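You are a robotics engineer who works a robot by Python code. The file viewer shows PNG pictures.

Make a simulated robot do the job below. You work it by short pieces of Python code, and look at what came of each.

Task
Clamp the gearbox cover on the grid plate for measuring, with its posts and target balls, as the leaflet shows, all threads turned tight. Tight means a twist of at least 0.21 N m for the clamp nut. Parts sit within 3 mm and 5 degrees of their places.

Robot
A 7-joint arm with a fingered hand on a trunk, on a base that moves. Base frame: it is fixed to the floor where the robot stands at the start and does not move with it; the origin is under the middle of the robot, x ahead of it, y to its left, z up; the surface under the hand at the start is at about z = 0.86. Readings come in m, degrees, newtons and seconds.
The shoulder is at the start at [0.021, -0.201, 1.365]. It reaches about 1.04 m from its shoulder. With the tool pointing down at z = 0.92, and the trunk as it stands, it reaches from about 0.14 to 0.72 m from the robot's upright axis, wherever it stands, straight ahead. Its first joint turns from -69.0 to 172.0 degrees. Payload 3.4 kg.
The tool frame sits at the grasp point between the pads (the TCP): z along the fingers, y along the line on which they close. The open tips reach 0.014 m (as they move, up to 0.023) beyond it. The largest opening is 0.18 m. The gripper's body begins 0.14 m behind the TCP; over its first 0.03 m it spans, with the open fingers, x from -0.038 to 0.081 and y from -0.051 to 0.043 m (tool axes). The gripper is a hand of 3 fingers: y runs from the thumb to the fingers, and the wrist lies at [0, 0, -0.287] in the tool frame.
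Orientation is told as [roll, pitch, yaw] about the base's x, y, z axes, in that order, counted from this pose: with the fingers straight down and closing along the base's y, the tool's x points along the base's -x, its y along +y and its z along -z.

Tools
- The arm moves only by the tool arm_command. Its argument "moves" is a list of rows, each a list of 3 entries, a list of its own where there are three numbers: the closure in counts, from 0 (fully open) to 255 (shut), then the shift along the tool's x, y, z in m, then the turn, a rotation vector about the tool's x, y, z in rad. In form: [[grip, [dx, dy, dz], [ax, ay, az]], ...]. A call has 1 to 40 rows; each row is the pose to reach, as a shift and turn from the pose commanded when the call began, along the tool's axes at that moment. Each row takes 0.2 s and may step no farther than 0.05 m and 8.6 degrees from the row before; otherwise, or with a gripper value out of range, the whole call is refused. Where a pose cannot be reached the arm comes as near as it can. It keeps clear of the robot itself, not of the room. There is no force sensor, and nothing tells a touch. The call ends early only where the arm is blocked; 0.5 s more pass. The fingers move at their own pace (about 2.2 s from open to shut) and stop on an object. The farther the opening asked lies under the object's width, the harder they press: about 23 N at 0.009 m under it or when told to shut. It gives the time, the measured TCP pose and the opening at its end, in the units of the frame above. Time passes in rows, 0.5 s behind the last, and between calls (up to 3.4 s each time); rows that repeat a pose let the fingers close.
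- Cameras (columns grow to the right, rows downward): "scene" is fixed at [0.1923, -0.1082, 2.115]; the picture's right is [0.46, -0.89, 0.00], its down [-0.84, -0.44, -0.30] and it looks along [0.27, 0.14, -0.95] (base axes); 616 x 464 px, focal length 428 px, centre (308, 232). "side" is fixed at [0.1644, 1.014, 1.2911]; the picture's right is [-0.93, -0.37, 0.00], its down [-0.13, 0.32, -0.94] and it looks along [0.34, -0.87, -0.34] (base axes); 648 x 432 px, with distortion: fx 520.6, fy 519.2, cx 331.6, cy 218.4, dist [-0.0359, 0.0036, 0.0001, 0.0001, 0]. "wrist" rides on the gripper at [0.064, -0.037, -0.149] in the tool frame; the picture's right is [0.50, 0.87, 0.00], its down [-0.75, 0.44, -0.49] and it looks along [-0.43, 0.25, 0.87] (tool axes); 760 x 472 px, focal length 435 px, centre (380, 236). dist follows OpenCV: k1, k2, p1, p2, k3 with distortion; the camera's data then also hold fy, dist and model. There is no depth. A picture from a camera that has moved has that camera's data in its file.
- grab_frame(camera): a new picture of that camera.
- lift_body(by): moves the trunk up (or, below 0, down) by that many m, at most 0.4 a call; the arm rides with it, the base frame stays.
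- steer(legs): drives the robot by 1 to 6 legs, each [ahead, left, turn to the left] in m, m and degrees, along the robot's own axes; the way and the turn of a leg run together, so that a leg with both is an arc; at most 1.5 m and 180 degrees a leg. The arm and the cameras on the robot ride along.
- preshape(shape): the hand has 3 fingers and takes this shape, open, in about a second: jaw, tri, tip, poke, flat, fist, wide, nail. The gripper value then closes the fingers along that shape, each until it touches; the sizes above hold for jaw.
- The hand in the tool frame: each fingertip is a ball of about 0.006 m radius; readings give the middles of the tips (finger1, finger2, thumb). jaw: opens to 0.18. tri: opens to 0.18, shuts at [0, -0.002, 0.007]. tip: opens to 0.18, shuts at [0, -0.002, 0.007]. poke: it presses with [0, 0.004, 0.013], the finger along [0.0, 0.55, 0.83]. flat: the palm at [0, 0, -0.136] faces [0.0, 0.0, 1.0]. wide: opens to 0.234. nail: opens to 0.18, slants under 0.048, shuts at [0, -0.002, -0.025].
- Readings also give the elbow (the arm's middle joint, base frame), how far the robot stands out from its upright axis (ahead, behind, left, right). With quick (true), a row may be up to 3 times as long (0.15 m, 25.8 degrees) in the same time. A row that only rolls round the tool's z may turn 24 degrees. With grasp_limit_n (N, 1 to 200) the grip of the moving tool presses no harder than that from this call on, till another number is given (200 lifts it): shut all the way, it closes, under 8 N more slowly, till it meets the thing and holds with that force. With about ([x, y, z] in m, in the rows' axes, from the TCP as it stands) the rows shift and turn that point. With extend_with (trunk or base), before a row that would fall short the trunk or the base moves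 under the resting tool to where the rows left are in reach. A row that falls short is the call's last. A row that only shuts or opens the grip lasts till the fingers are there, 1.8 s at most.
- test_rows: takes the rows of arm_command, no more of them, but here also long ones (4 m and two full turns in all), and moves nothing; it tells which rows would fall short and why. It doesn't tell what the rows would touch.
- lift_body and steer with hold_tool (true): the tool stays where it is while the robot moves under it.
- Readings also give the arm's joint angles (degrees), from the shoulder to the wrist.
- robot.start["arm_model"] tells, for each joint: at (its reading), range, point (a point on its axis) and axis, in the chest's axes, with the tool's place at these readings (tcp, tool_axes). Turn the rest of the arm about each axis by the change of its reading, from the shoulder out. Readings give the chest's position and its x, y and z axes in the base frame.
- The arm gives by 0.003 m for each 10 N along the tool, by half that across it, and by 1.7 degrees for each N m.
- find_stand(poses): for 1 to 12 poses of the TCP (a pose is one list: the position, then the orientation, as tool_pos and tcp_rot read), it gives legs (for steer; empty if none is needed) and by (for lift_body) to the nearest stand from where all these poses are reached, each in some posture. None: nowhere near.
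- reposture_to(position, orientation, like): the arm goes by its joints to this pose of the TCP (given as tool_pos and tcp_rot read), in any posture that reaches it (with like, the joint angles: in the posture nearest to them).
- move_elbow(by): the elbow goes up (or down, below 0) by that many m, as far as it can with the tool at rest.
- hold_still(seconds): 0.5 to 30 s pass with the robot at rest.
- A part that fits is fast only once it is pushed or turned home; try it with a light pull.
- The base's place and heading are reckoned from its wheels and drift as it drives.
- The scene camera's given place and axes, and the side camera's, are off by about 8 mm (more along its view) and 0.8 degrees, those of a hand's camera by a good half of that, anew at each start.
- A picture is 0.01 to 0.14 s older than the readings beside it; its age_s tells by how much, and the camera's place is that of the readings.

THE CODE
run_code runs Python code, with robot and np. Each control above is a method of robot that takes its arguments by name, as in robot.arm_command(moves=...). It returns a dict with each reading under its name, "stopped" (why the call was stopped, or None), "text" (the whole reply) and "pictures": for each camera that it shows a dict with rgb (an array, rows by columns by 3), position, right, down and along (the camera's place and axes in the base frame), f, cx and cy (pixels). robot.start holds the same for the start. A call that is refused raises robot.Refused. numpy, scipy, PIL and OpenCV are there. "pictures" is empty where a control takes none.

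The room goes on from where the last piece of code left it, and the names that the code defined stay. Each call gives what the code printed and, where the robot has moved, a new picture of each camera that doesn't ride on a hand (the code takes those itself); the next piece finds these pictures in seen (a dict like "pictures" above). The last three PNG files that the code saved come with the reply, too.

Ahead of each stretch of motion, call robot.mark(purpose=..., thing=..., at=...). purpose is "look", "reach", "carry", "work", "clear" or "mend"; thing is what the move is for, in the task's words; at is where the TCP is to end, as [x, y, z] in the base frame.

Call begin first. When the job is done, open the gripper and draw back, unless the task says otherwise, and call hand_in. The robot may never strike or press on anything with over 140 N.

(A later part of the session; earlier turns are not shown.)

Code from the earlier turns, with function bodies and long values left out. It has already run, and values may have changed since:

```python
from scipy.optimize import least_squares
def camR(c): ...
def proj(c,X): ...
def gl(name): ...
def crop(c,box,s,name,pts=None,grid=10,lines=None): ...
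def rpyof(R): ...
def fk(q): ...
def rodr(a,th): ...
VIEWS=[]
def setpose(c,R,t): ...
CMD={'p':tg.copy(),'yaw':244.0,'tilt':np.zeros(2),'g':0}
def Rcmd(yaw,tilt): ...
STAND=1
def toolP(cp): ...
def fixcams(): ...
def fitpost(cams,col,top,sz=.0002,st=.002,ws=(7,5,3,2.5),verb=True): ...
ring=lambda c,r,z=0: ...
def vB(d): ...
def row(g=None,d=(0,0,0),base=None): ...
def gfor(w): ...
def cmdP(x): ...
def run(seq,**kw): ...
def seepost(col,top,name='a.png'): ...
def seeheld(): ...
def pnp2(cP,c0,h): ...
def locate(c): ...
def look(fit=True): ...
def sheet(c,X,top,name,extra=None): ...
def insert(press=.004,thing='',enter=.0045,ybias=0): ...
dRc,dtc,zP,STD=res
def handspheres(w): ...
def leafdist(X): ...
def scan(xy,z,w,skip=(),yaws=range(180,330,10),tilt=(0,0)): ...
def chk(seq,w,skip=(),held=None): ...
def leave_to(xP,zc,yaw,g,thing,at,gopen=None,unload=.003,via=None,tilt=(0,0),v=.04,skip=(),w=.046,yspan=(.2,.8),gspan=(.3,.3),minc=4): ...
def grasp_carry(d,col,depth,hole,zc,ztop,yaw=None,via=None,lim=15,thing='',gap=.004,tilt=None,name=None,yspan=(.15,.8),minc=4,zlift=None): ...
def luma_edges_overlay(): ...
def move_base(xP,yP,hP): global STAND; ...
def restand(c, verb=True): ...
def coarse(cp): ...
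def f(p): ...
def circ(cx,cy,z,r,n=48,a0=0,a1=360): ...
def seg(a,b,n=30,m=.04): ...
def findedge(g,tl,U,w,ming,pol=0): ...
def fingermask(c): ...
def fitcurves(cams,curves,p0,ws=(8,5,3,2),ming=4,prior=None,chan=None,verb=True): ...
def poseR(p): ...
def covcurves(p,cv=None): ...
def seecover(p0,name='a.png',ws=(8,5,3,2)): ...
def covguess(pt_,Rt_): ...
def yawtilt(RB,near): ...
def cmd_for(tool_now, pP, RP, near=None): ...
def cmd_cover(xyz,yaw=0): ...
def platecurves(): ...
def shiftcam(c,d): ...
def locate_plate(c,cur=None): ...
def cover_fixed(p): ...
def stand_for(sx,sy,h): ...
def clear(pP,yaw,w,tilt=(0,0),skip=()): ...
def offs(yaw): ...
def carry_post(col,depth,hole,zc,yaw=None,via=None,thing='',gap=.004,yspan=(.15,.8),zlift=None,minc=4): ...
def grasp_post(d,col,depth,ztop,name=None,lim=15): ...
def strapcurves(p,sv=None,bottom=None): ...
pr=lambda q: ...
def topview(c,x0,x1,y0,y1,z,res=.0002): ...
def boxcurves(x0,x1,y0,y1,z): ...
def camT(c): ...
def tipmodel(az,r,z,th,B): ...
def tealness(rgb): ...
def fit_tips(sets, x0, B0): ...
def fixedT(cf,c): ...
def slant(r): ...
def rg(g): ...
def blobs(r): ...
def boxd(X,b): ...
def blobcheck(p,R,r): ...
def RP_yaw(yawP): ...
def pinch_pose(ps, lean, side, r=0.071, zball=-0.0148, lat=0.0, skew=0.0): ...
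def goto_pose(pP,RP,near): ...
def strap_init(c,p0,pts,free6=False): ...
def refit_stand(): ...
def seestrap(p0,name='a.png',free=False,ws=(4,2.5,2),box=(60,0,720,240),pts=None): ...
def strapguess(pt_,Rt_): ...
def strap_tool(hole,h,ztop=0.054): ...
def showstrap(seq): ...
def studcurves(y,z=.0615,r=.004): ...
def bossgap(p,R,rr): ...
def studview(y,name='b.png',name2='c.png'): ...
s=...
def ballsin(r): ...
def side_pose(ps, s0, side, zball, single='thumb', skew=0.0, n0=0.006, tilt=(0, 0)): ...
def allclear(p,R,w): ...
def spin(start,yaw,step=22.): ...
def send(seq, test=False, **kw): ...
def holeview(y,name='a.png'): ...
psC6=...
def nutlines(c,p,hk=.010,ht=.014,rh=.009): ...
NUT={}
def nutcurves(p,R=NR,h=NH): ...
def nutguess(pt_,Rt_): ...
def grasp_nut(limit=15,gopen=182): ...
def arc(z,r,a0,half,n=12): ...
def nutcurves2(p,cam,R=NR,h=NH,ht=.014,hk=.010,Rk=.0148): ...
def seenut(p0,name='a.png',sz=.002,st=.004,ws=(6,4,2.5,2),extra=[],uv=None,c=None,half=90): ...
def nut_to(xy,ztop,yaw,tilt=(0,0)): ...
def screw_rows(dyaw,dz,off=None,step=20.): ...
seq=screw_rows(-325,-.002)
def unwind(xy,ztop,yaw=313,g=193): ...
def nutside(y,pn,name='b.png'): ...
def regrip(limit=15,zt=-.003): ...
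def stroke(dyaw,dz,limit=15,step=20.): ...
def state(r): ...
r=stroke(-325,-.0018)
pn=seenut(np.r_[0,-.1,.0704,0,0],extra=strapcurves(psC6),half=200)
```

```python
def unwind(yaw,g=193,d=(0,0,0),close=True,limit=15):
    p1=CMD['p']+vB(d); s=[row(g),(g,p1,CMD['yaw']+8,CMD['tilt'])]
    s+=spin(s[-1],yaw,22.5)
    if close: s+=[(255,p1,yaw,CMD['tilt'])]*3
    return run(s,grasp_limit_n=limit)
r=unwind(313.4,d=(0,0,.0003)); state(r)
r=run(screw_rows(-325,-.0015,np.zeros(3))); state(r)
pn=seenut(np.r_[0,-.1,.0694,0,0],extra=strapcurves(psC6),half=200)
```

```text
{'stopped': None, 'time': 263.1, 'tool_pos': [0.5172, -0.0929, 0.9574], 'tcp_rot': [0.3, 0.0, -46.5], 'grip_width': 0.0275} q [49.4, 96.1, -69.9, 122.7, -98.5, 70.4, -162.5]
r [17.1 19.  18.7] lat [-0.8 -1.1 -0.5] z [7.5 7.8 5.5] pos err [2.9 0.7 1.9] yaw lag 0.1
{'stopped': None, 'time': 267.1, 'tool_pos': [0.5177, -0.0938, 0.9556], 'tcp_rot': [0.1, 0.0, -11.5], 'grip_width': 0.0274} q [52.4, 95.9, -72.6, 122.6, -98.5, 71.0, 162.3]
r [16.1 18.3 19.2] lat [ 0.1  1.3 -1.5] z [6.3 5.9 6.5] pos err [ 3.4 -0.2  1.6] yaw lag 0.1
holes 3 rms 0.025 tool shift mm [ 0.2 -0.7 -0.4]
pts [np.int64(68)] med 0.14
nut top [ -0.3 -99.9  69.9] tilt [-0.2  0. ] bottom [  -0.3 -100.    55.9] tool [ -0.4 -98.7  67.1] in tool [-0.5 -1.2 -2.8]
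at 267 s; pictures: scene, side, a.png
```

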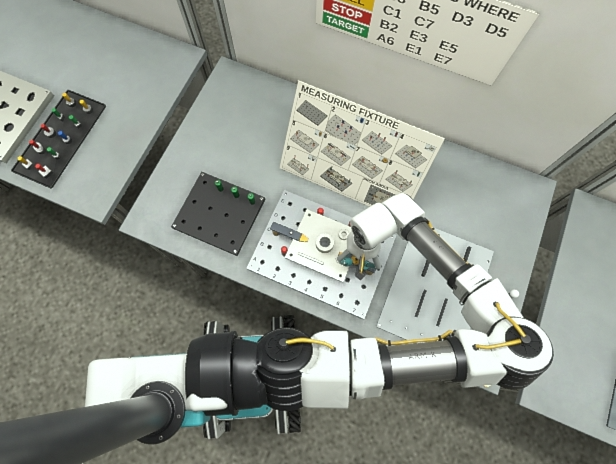

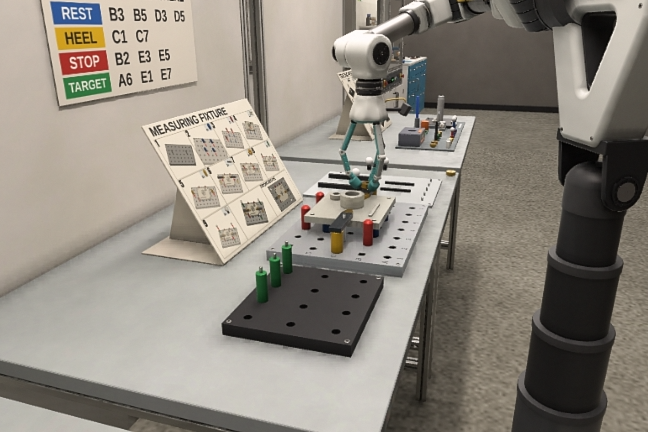

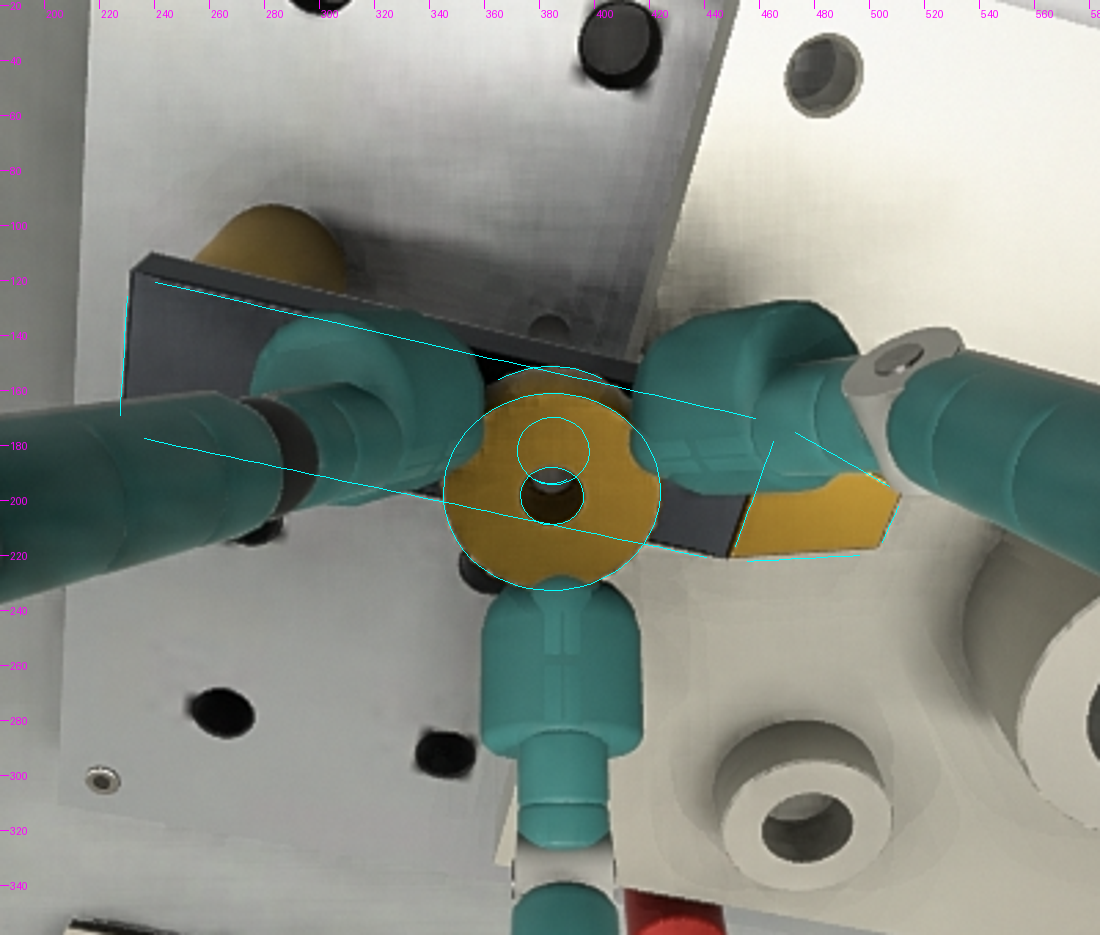

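```python
r=unwind(313.4,d=(0,-.0004,-.0003)); state(r)
r=run(screw_rows(-325,-.0011,np.zeros(3))); state(r)
pn=seenut(np.r_[0,-.1,.0688,0,0],extra=strapcurves(psC6),half=200)
```

```text
{'stopped': None, 'time': 273.0, 'tool_pos': [0.518, -0.0955, 0.9536], 'tcp_rot': [0.3, 0.0, -46.6], 'grip_width': 0.0282} q [50.9, 96.0, -71.8, 122.5, -98.9, 70.2, -162.6]
r [18.8 18.4 19.4] lat [ 0.1 -1.1  0.6] z [6.2 6.3 6.2] pos err [ 3.7 -1.5 -0.1] yaw lag 0.0
{'stopped': None, 'time': 277.0, 'tool_pos': [0.5179, -0.0941, 0.9531], 'tcp_rot': [0.2, 0.0, -11.6], 'grip_width': 0.028} q [52.2, 95.7, -73.0, 122.3, -98.7, 70.6, 162.5]
r [16.7 18.1 19.4] lat [-1.   1.4  0.6] z [5.9 6.  6.2] pos err [ 3.6 -0.1  0.5] yaw lag 0.0
holes 3 rms 0.018 tool shift mm [ 0.6 -0.5 -0.5]
pts [np.int64(67)] med 0.18
nut top [   0.  -100.1   68.8] tilt [-0.1  0.3] bottom [-1.000e-01 -1.001e+02  5.480e+01] tool [  0.5 -99.4  64.8] in tool [ 0.3 -0.8 -4. ]
at 277 s; pictures: scene, side, a.png
```

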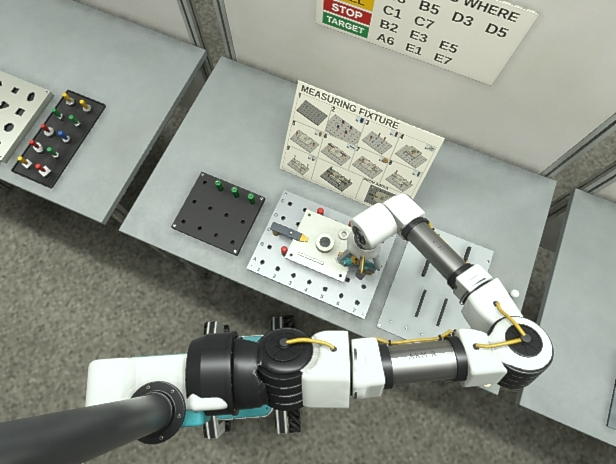

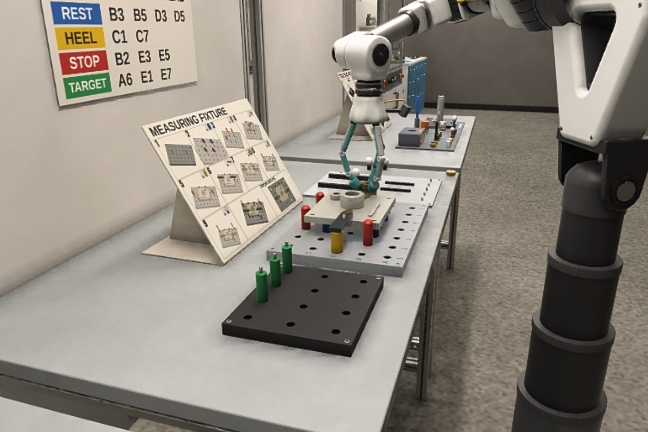

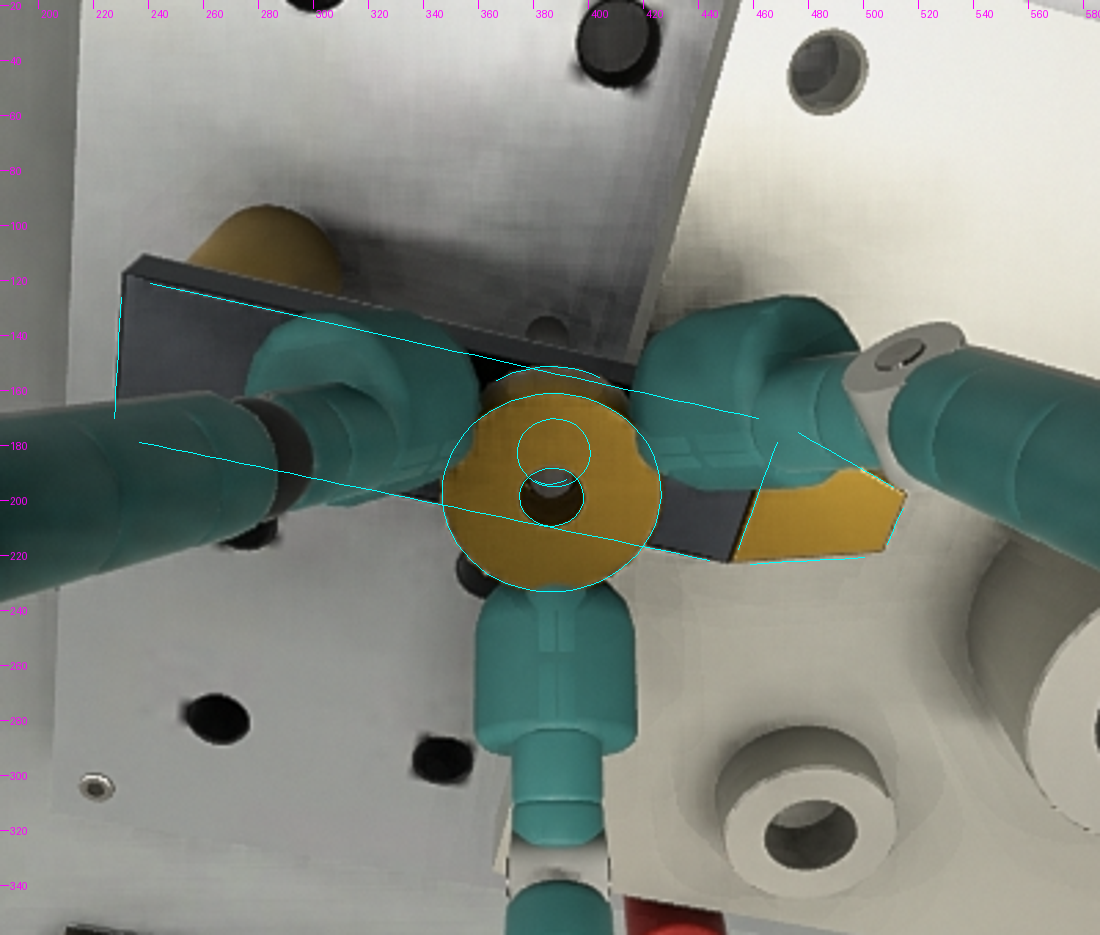

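```python
r=unwind(313.4,d=(0,0,0)); state(r)
def lat(r):
    t=np.array(r['fingertips']); az=np.radians([30,150,270]); return (-t[:,0]*np.sin(az)+t[:,1]*np.cos(az))*1e3
def ylag(r): return (r['tcp_rot'][2]-CMD['yaw']+180)%360-180
for k in range(3):
    r=run(screw_rows(-108,-.0003,np.zeros(3),18)); state(r)
    pn=seenut(np.r_[0,-.1,.068,0,0],extra=strapcurves(psC6),half=200)
    if lat(r)[:2].sum()<-3 or ylag(r)>.5: break
```

```text
{'stopped': None, 'time': 283.4, 'tool_pos': [0.5174, -0.0941, 0.9539], 'tcp_rot': [0.2, 0.1, -46.4], 'grip_width': 0.0268} q [53.3, 95.9, -74.3, 122.5, -98.9, 70.2, -162.7]
r [16.7 19.3 18.7] lat [-1.  -0.9  0.3] z [5.9 6.7 6.7] pos err [ 3.1 -0.1  1.3] yaw lag 0.2
{'stopped': None, 'time': 285.4, 'tool_pos': [0.5193, -0.0957, 0.9535], 'tcp_rot': [0.2, 0.1, -154.4], 'grip_width': 0.0272} q [50.6, 95.7, -71.5, 122.4, -99.2, 70.6, -54.3]
r [16.7 18.5 18.3] lat [-1.  -1.  -0.6] z [5.9 7.5 6.2] pos err [ 5.  -1.7  1.2] yaw lag 0.2
holes 2 rms 0.009 tool shift mm [ 0.5  0.9 -1. ]
pts [np.int64(75)] med 0.16
nut top [   0.3 -100.1   68.5] tilt [ 0.3 -0.4] bottom [   0.4 -100.    54.5] tool [   0.5 -100.1   64.7] in tool [-0.2 -0.  -3.8]
{'stopped': None, 'time': 287.4, 'tool_pos': [0.5176, -0.0953, 0.9535], 'tcp_rot': [-0.4, 0.0, 98.3], 'grip_width': 0.027} q [51.8, 95.7, -72.4, 122.6, -99.2, 70.7, 53.2]
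r [18.5 17.6 18.3] lat [-4.3  0.9 -0.6] z [6.9 5.5 6.2] pos err [ 3.3 -1.3  1.5] yaw lag 0.9
holes 3 rms 0.074 tool shift mm [ 1.  -0.3 -0.8]
pts [np.int64(73)] med 0.13
nut top [  -0.1 -100.    67.9] tilt [0.3 0.3] bottom [ -0.2 -99.9  53.9] tool [  0.1 -99.4  64.9] in tool [ 0.6  0.2 -3.1]
at 287 s; pictures: scene, side, a.png
```

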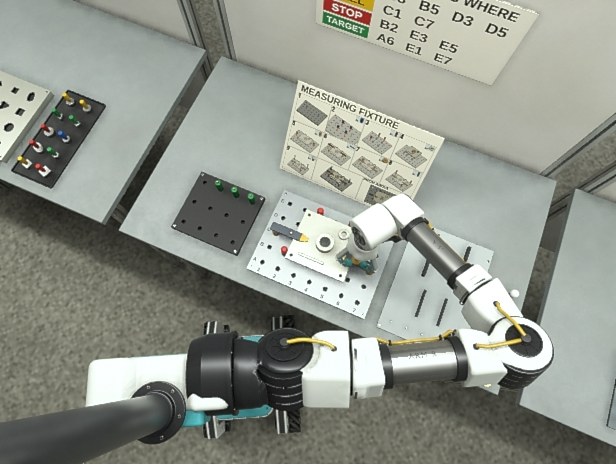

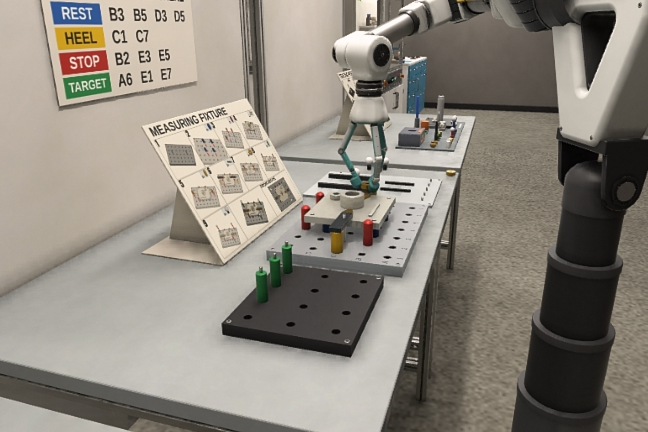

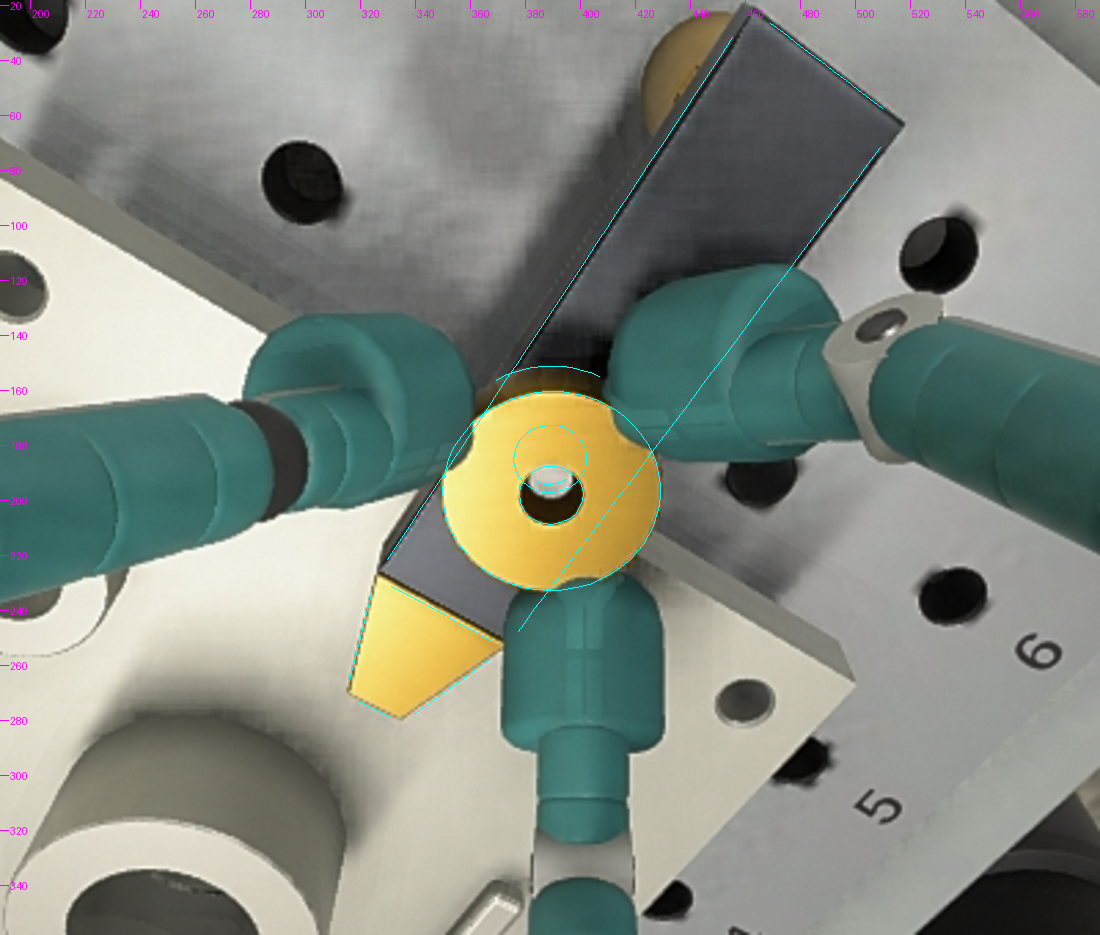

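```python
r=run(screw_rows(-20,0,np.zeros(3),8),grasp_limit_n=18); state(r)
pn=seenut(np.r_[0,-.1,.068,0,0],extra=strapcurves(psC6),half=200)
```

```text
{'stopped': None, 'time': 288.7, 'tool_pos': [0.5199, -0.096, 0.9529], 'tcp_rot': [-0.4, -0.1, 78.0], 'grip_width': 0.027} q [51.3, 96.1, -72.1, 122.7, -99.1, 70.4, 73.1]
r [16.9 19.8 16.1] lat [-5.3 -1.3  0.4] z [6.9 7.2 5.3] pos err [ 5.6 -2.   0.9] yaw lag 0.6
holes 8 rms 0.183 tool shift mm [ 2.   0.5 -1.6]
pts [np.int64(66)] med 0.2
nut top [  -0.1 -100.    67.7] tilt [ 1.  -0.2] bottom [ -0.  -99.7  53.7] tool [   2.2 -101.4   64.9] in tool [-0.7  2.5 -2.7]
at 289 s; pictures: scene, side, a.png
```

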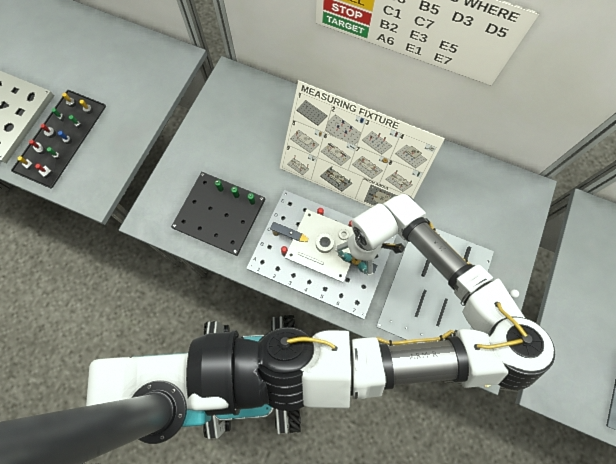

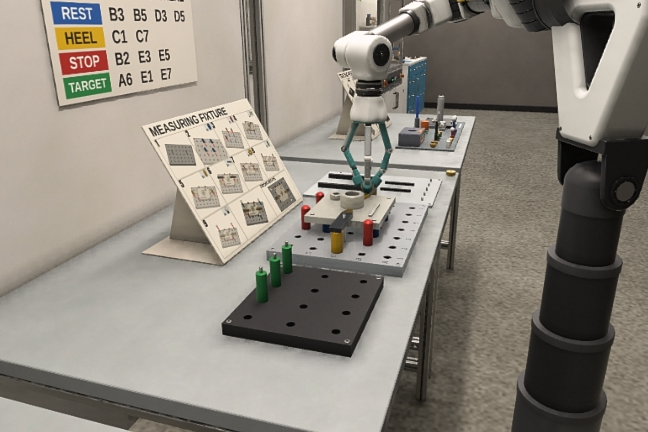

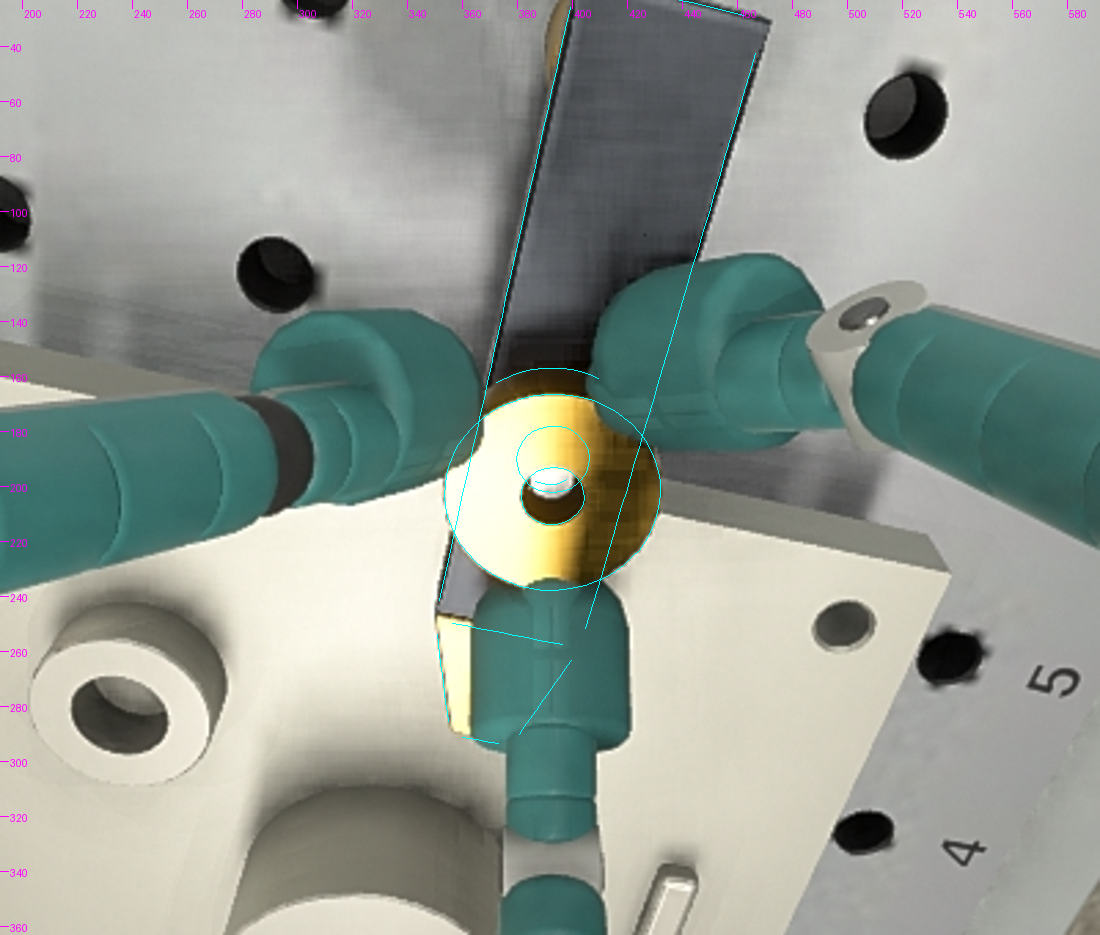

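```python
def camyaw(c):
    h=c['h']; X=np.array([gl(k) for k in h]); U=np.array([h[k] for k in h])[:,:2]; c0=c['P']
    def cam(d):
        Rz=rodr([0,0,1],d[3]*.01); p,_=toolP(c0); return setpose(c0,Rz@camR(c0),p+Rz@(c0['position']-p)+d[:3]*1e-3)
    q=least_squares(lambda d:np.r_[(proj(cam(d),X)-U).ravel(),d[2]*.3],np.zeros(4)).x
    return rpyof(toolP(cam(q))[1])[2]+np.degrees(STD[STAND][2])
for v in VIEWS[-8:]:
    print(round(v['cmd']['yaw'],1),len(v['h']),round((camyaw(v)-v['cmd']['yaw']+180)%360-180,2))
s=[row(255,(-.0008,.0006,0)),row(255,(-.0008,.0006,0))]; r=run(s,grasp_limit_n=200)
r=run(screw_rows(-25,0,np.zeros(3),8)); state(r)
pn=seenut(np.r_[0,-.1,.068,0,0],extra=strapcurves(psC6),half=200); v1=VIEWS[-1]; print('lag by camera',(camyaw(v1)-CMD['yaw']+180)%360-180)
```

```text
Traceback (most recent call last):
  File "code139", line 8, in <module>
    print(round(v['cmd']['yaw'],1),len(v['h']),round((camyaw(v)-v['cmd']['yaw']+180)%360-180,2))
                                                      ~~~~~~^^^
  File "code139", line 2, in camyaw
    h=c['h']; X=np.array([gl(k) for k in h]); U=np.array([h[k] for k in h])[:,:2]; c0=c['P']
                                                ~~~~~~~~^^^^^^^^^^^^^^^^^^^
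ValueError: setting an array element with a sequence. The requested array has an inhomogeneous shape after 2 dimensions. The detected shape was (2, 2) + inhomogeneous part.
at 289 s; pictures: none, as the robot has not moved
```

```python
def camyaw(c):
    h=c['h']; X=np.array([gl(k) for k in h]); U=np.array([v[0] for v in h.values()]); c0=c['P']
    def cam(d):
        Rz=rodr([0,0,1],d[3]*.01); p,_=toolP(c0); return setpose(c0,Rz@camR(c0),p+Rz@(c0['position']-p)+d[:3]*1e-3)
    q=least_squares(lambda d:np.r_[(proj(cam(d),X)-U).ravel(),d[2]*.3],np.zeros(4)).x
    return rpyof(toolP(cam(q))[1])[2]+np.degrees(STD[STAND][2])
for v in VIEWS[-11:]:
    print(round(v['cmd']['yaw'],1),len(v['h']),round((camyaw(v)-v['cmd']['yaw']+180)%360-180,2))
s=[row(255,(-.0008,.0006,0)),row(255,(-.0008,.0006,0))]; p1=s[0][1]
s+=spin(s[-1],CMD['yaw']-25,8)
r=run(s,grasp_limit_n=200); state(r)
pn=seenut(np.r_[0,-.1,.068,0,0],extra=strapcurves(psC6),half=200); v1=VIEWS[-1]; print('lag by camera',(camyaw(v1)-CMD['yaw']+180)%360-180)
```

```text
313.0 4 0.1
313.0 4 0.09
313.0 4 0.11
-12.0 2 -0.22
313.0 4 0.25
-12.0 3 0.09
-11.6 3 0.24
-11.6 3 0.09
205.4 2 0.31
97.4 3 0.79
77.4 8 0.6
{'stopped': None, 'time': 290.5, 'tool_pos': [0.5192, -0.1045, 0.9506], 'tcp_rot': [-0.7, 0.4, 52.2], 'grip_width': 0.0157} q [50.7, 96.1, -71.5, 122.8, -99.5, 71.1, 99.1]
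r [-0.7 -0.2  8.2] lat [-7.6 15.3  0.5] z [1.1 0.6 4.2] pos err [  5.8 -11.   -1.4] yaw lag -0.2
holes 6 rms 0.115 tool shift mm [ 0.5  0.2 -0.8]
pts [np.int64(43)] med 0.09
nut top [  -0.2 -100.1   68. ] tilt [0.6 0.1] bottom [  -0.2 -100.    54. ] tool [   2.1 -110.6   62.7] in tool [-6.2  8.7 -5.5]
lag by camera -0.08346888180986411
at 291 s; pictures: scene, side, a.png
```

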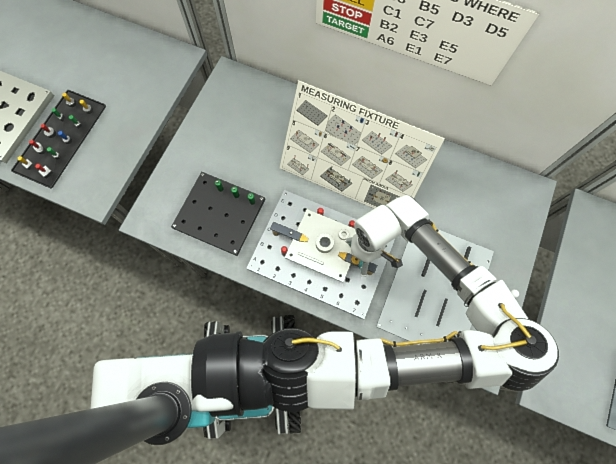

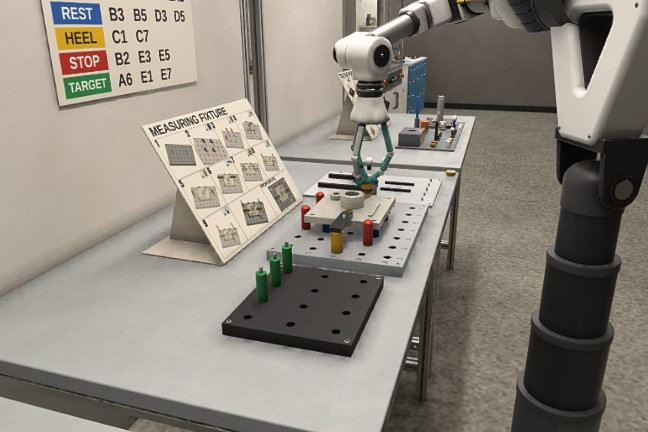

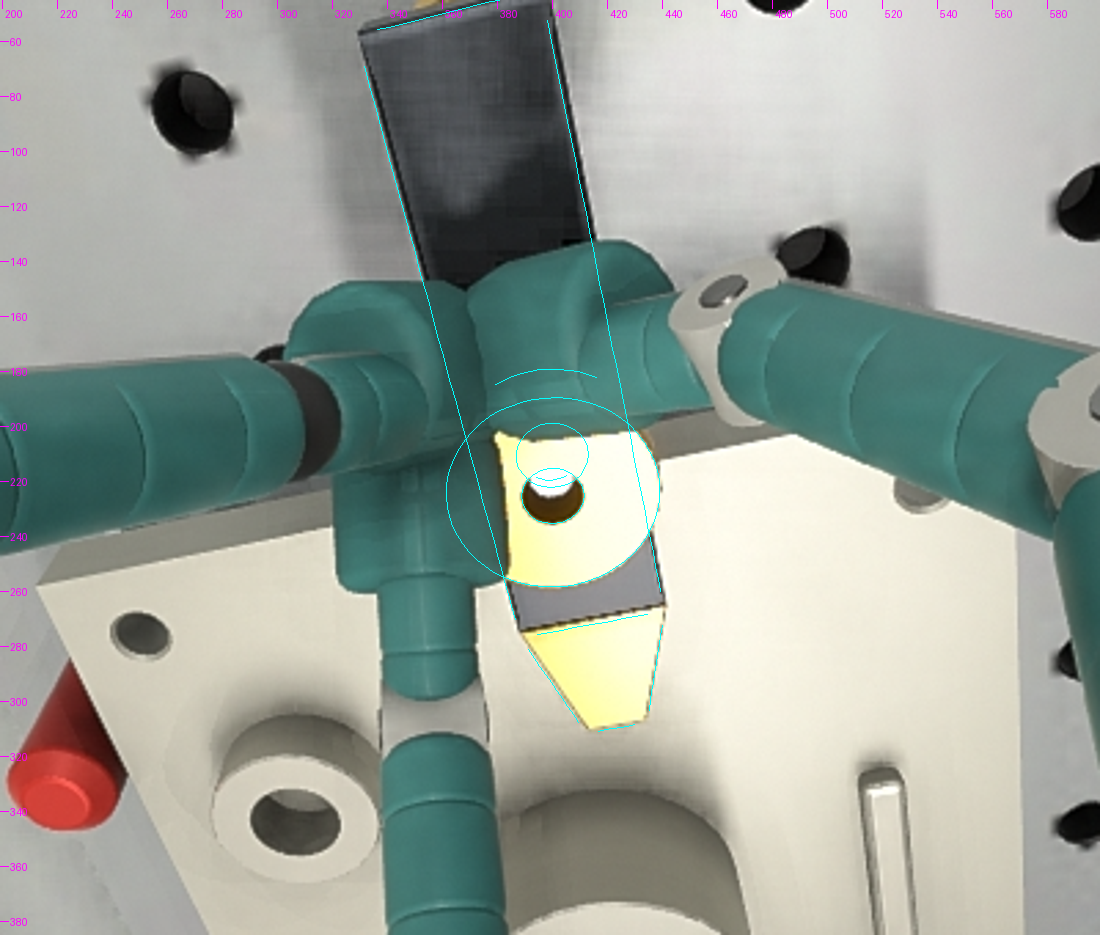

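```python
robot.mark(purpose='mend',thing='clamp nut',at=[float(x) for x in CMD['p']])
r=run([row(225),row(190),row(190),row(190)],grasp_limit_n=15); state(r)
pn=seenut(np.r_[0,-.1,.068,0,0],extra=strapcurves(psC6),half=200); v1=VIEWS[-1]; print('lag by camera',(camyaw(v1)-CMD['yaw']+180)%360-180)
```

```text
{'stopped': None, 'time': 292.9, 'tool_pos': [0.5185, -0.0938, 0.9528], 'tcp_rot': [-0.3, -0.4, 52.7], 'grip_width': 0.0462} q [50.6, 95.9, -71.6, 122.8, -99.0, 70.2, 98.6]
r [29.1 28.9 30.4] lat [ 0.8 -0.7 -0.7] z [6.7 6.9 7.5] pos err [ 5.1 -0.3  0.8] yaw lag 0.3
holes 7 rms 0.114 tool shift mm [ 1.5 -0.  -0.9]
pts [np.int64(83)] med 0.12
nut top [ -0.1 -99.8  67.7] tilt [ 0.6 -0.7] bottom [  0.1 -99.7  53.7] tool [  0.4 -98.1  64.8] in tool [ 1.6 -0.9 -3. ]
lag by camera 0.3307581465686269
at 293 s; pictures: scene, side, a.png
```

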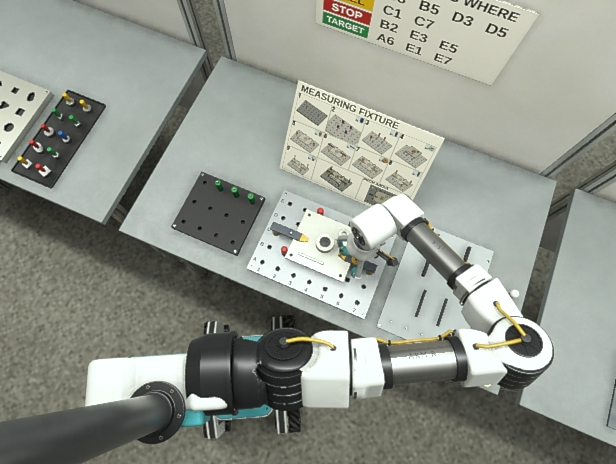

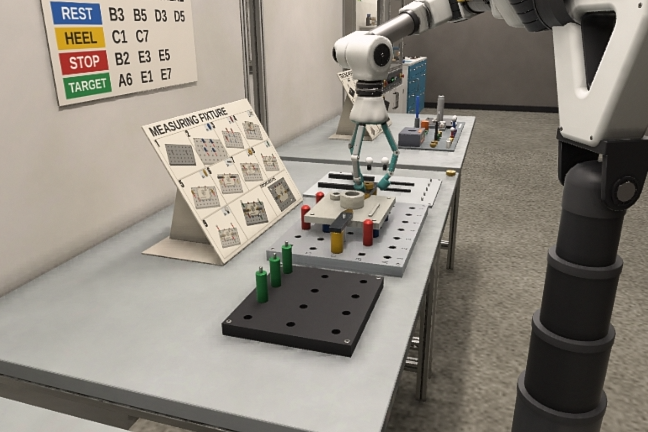

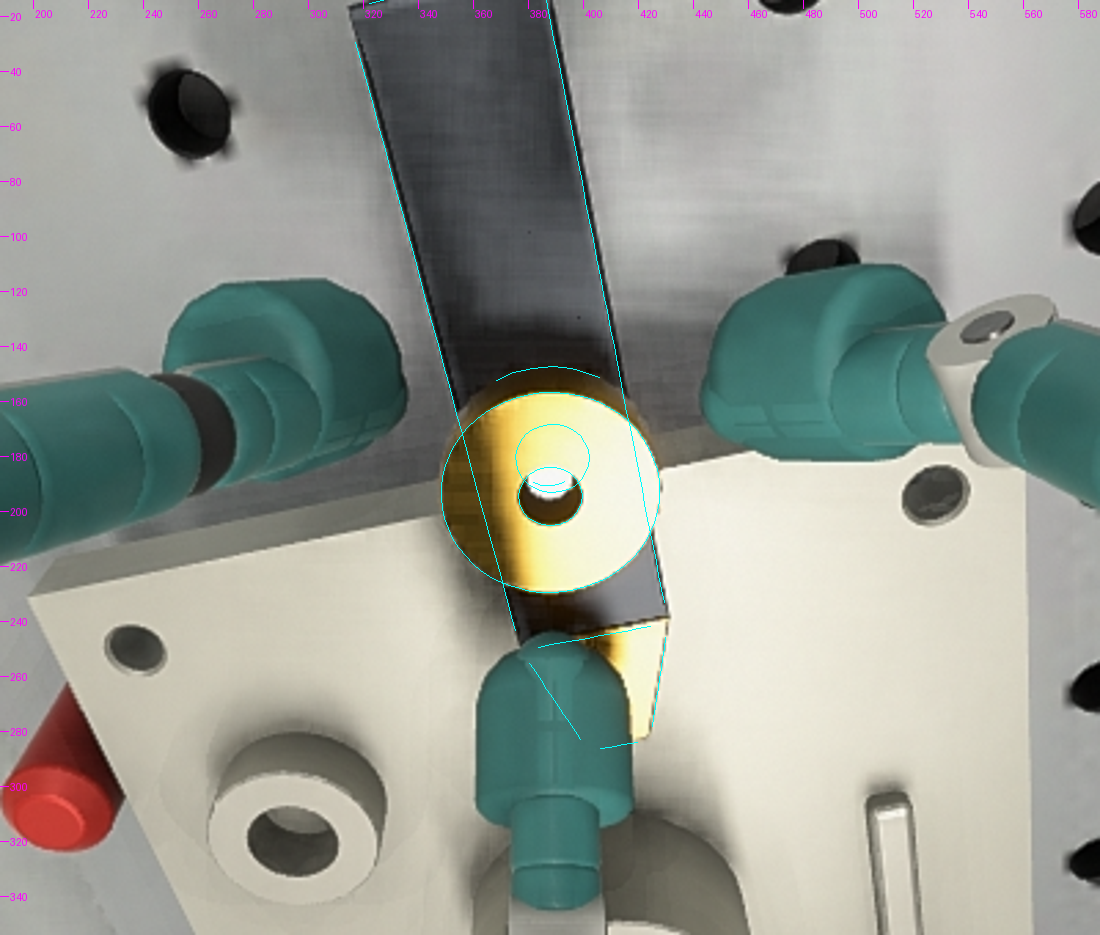

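```python
robot.mark(purpose='work',thing='clamp nut',at=[float(x) for x in CMD['p']])
def fingerlat(c):
    # sideways place of finger2 in the picture, mm (negative = bent back by the twist)
    m=fingermask(c); row_=np.where(m[270,330:450])[0]; return -((row_.min()+row_.max())/2+330-389.5)/2.55
def lagnow(name=None):
    pn=seenut(np.r_[0,NUT['p'][1],.068,0,0],name,half=200); v=VIEWS[-1]; L=(camyaw(v)-CMD['yaw']+180)%360-180
    print('   holes',len(v['h']),'lag by camera',round(L,2),'finger2',round(fingerlat(v),1)); return L
print(fingerlat(VIEWS[-1]),fingerlat(VIEWS[-3]),fingerlat(VIEWS[-4]))
d=NUT['tool'][1]@np.array([.0004,0,-.0004])
r=run([row(215,d),row(255,d),row(255,d)],grasp_limit_n=15); state(r); L0=lagnow()
for k in range(2):
    r=run(screw_rows(-11,0,np.zeros(3),6)); state(r); L=lagnow('a.png')
    if L-L0>.6 or abs(fingerlat(VIEWS[-1]))>6: break
```

```text
0.5882352941176471 -0.9803921568627452 -4.313725490196079
{'stopped': None, 'time': 294.5, 'tool_pos': [0.5182, -0.0932, 0.9534], 'tcp_rot': [-0.3, -0.4, 52.8], 'grip_width': 0.0297} q [50.6, 95.9, -71.6, 122.7, -99.1, 70.1, 98.6]
r [19.2 15.6 18.7] lat [ 0.9 -0.1 -0.5] z [6.  5.7 6. ] pos err [5.  0.6 1. ] yaw lag 0.4
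holes 7 rms 0.108 tool shift mm [ 0.4  0.2 -1.5]
pts [np.int64(62)] med 0.13
nut top [  -0.  -100.    67.7] tilt [0.7 0.2] bottom [ -0.1 -99.8  53.7] tool [  0.9 -97.9  64.4] in tool [ 2.2 -0.7 -3.4]
   holes 7 lag by camera 0.39 finger2 -0.0
{'stopped': None, 'time': 295.7, 'tool_pos': [0.5177, -0.0935, 0.9535], 'tcp_rot': [0.0, -0.4, 41.6], 'grip_width': 0.0292} q [50.4, 96.0, -71.4, 122.8, -99.0, 70.0, 109.8]
r [16.8 16.5 20.3] lat [-1.5 -2.4  0. ] z [6.4 5.8 5.3] pos err [4.5 0.3 1.1] yaw lag 0.2
holes 4 rms 0.035 tool shift mm [ 1.3 -0.  -1.1]
pts [np.int64(69)] med 0.13
nut top [  0.1 -99.7  67.4] tilt [1.2 0. ] bottom [  0.1 -99.5  53.4] tool [  0.5 -98.3  64.6] in tool [ 1.1 -1.  -2.8]
   holes 4 lag by camera 0.15 finger2 -1.8
{'stopped': None, 'time': 296.9, 'tool_pos': [0.5168, -0.0933, 0.9532], 'tcp_rot': [0.1, -0.4, 31.0], 'grip_width': 0.0291} q [50.1, 96.1, -71.1, 122.9, -98.9, 69.9, 120.3]
r [17.1 16.9 20.3] lat [-2.5 -2.7  0. ] z [5.6 5.9 5.3] pos err [3.6 0.5 0.8] yaw lag 0.6
holes 3 rms 0.034 tool shift mm [ 1.7 -0.6  0.1]
pts [np.int64(71)] med 0.13
nut top [ -0.  -99.9  68.1] tilt [ 0.1 -0.6] bottom [  0.1 -99.9  54.1] tool [ -0.4 -98.5  64.8] in tool [ 0.2 -1.5 -3.3]
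   holes 3 lag by camera 0.59 finger2 -2.7
at 297 s; pictures: scene, side, a.png
```

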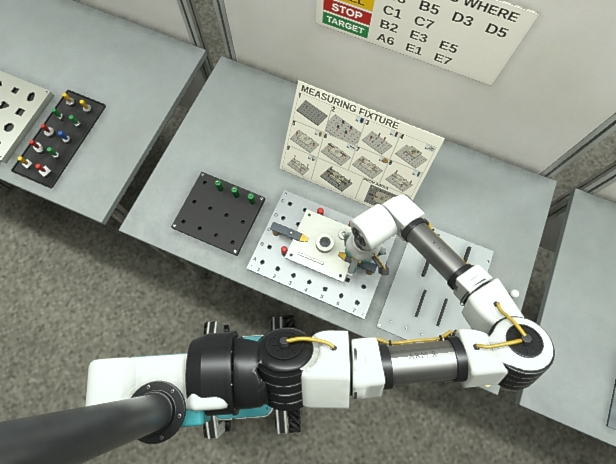

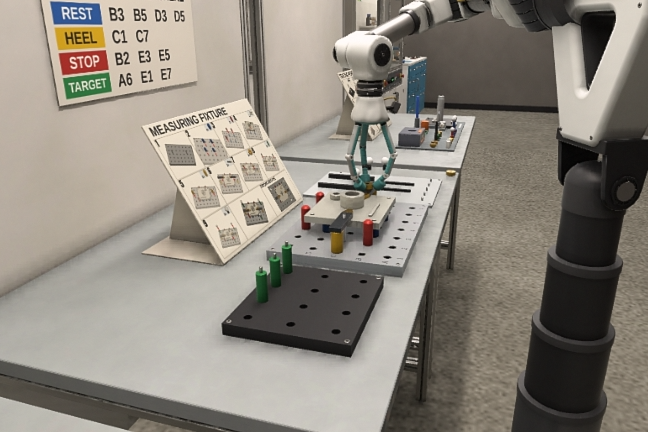

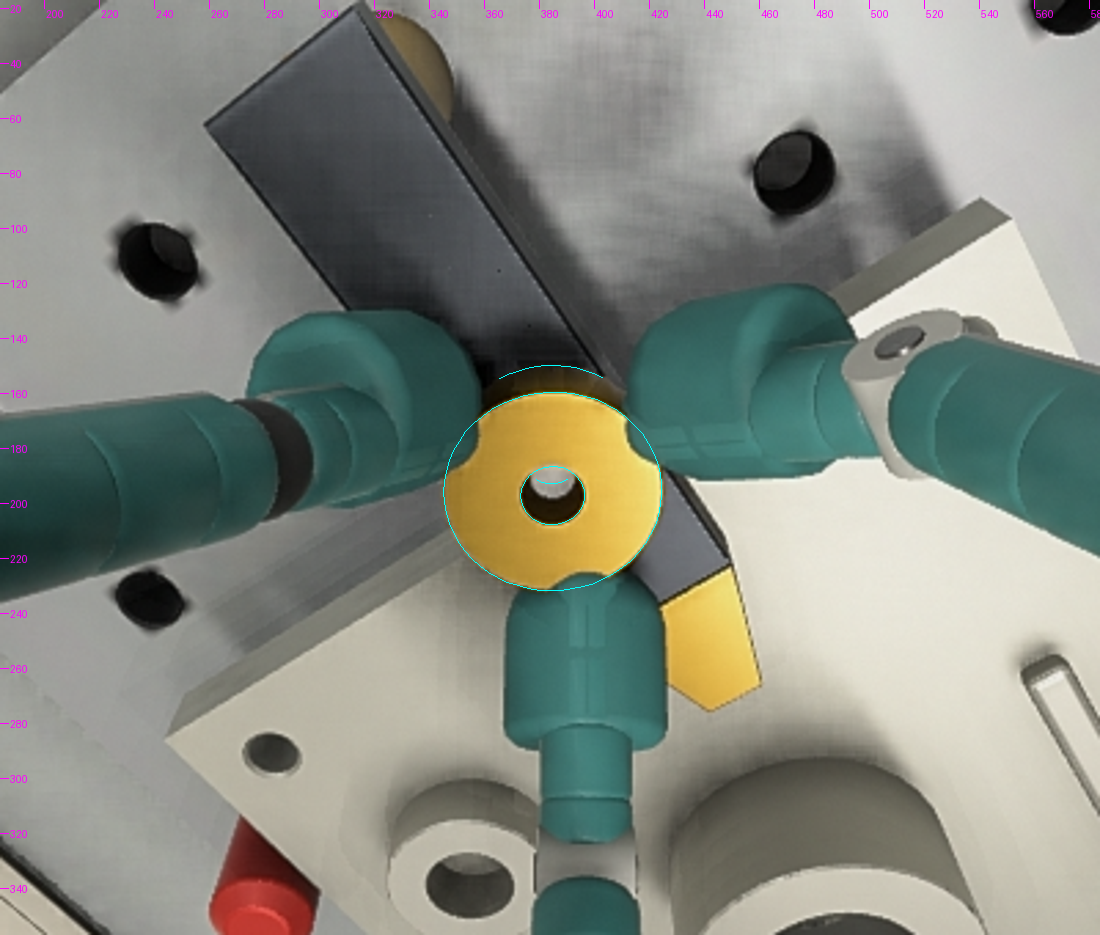

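```python
for k in range(2):
    r=run(screw_rows(-12,0,np.zeros(3),6)); state(r); L=lagnow('a.png')
    if L>1.0 or abs(fingerlat(VIEWS[-1]))>6 or lat(r)[0]<-6: break
```

```text
{'stopped': None, 'time': 298.1, 'tool_pos': [0.5226, -0.094, 0.9537], 'tcp_rot': [0.1, -0.7, 18.7], 'grip_width': 0.0205} q [50.0, 96.1, -70.7, 122.6, -98.9, 70.0, 132.4]
r [-0.9 -1.5 16.7] lat [15.6 15.   0.5] z [-1.3 -0.7  5.8] pos err [ 9.4 -0.2  1.3] yaw lag 0.3
holes 5 rms 0.117 tool shift mm [ 1.3 -0.3 -1.5]
pts [np.int64(60)] med 0.1
nut top [  0.1 -99.9  67.9] tilt [-0.   0.1] bottom [  0.1 -99.9  53.9] tool [  4.6 -99.8  65.7] in tool [ 4.4  0.9 -2.2]
   holes 5 lag by camera 0.31 finger2 15.3
at 298 s; pictures: scene, side, a.png
```

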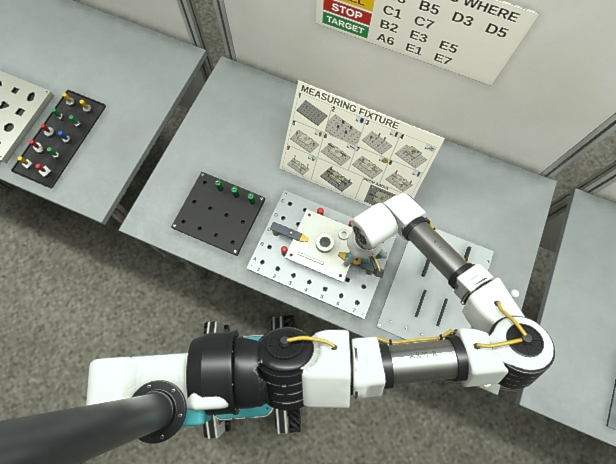

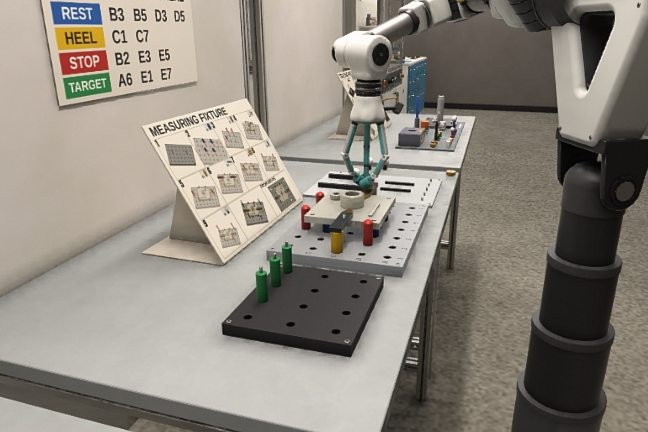

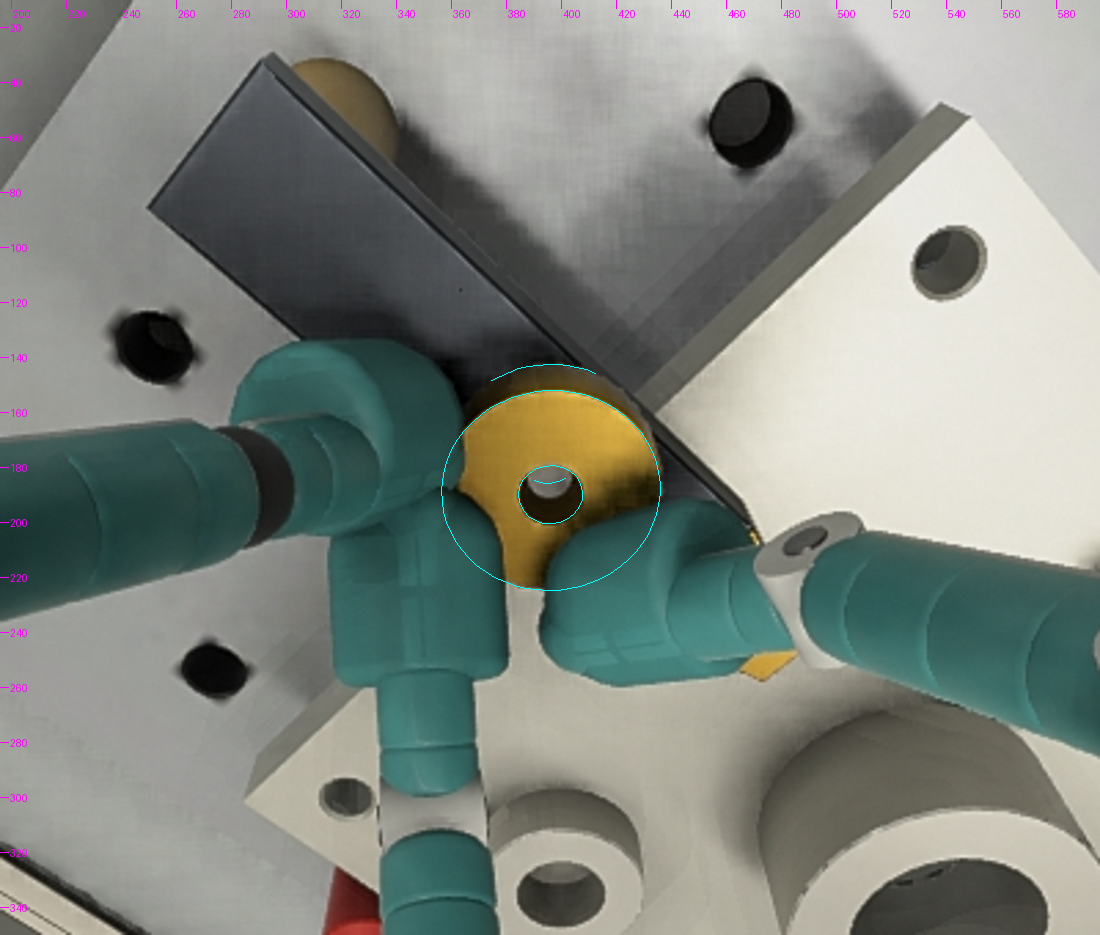

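```python
for k in range(2):
    r=run(screw_rows(-14,0,np.zeros(3),7)); state(r); L=lagnow('a.png')
    if L>1.0: break
```

```text
{'stopped': None, 'time': 299.4, 'tool_pos': [0.5237, -0.097, 0.9546], 'tcp_rot': [-0.3, -1.0, 4.7], 'grip_width': 0.0117} q [49.8, 96.3, -70.2, 122.9, -99.4, 70.5, 146.7]
r [-7.   0.1 12.8] lat [ 6.  12.4  0.7] z [-0.9  0.7  6.9] pos err [10.5 -3.2  2.2] yaw lag 0.3
holes 2 rms 0.002 tool shift mm [-0.3 -0.3 -0.6]
pts [np.int64(31)] med 0.09
nut top [-1.000e-01 -1.001e+02  6.820e+01] tilt [-0.   0.3] bottom [  -0.2 -100.1   54.2] tool [   5.8 -104.8   67. ] in tool [ 5.9  4.6 -1.3]
   holes 2 lag by camera 0.27 finger2 11.8
{'stopped': None, 'time': 300.6, 'tool_pos': [0.5203, -0.0975, 0.9571], 'tcp_rot': [-0.1, -1.0, -9.4], 'grip_width': 0.0084} q [49.6, 96.3, -69.7, 123.4, -99.5, 71.1, 161.3]
r [-6.9  0.1 15.8] lat [ 4.5 13.1  0.8] z [1.2 2.6 7.9] pos err [ 7.1 -3.7  4.7] yaw lag 0.2
holes 2 rms 0.006 tool shift mm [ 1.3 -1.6 -0.9]
pts [np.int64(31)] med 0.12
nut top [  -0.2 -100.1   68.1] tilt [0.  0.6] bottom [  -0.3 -100.1   54.1] tool [   2.8 -105.5   68.2] in tool [4.2 4.5 0. ]
   holes 2 lag by camera 0.23 finger2 12.4
at 301 s; pictures: scene, side, a.png
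```

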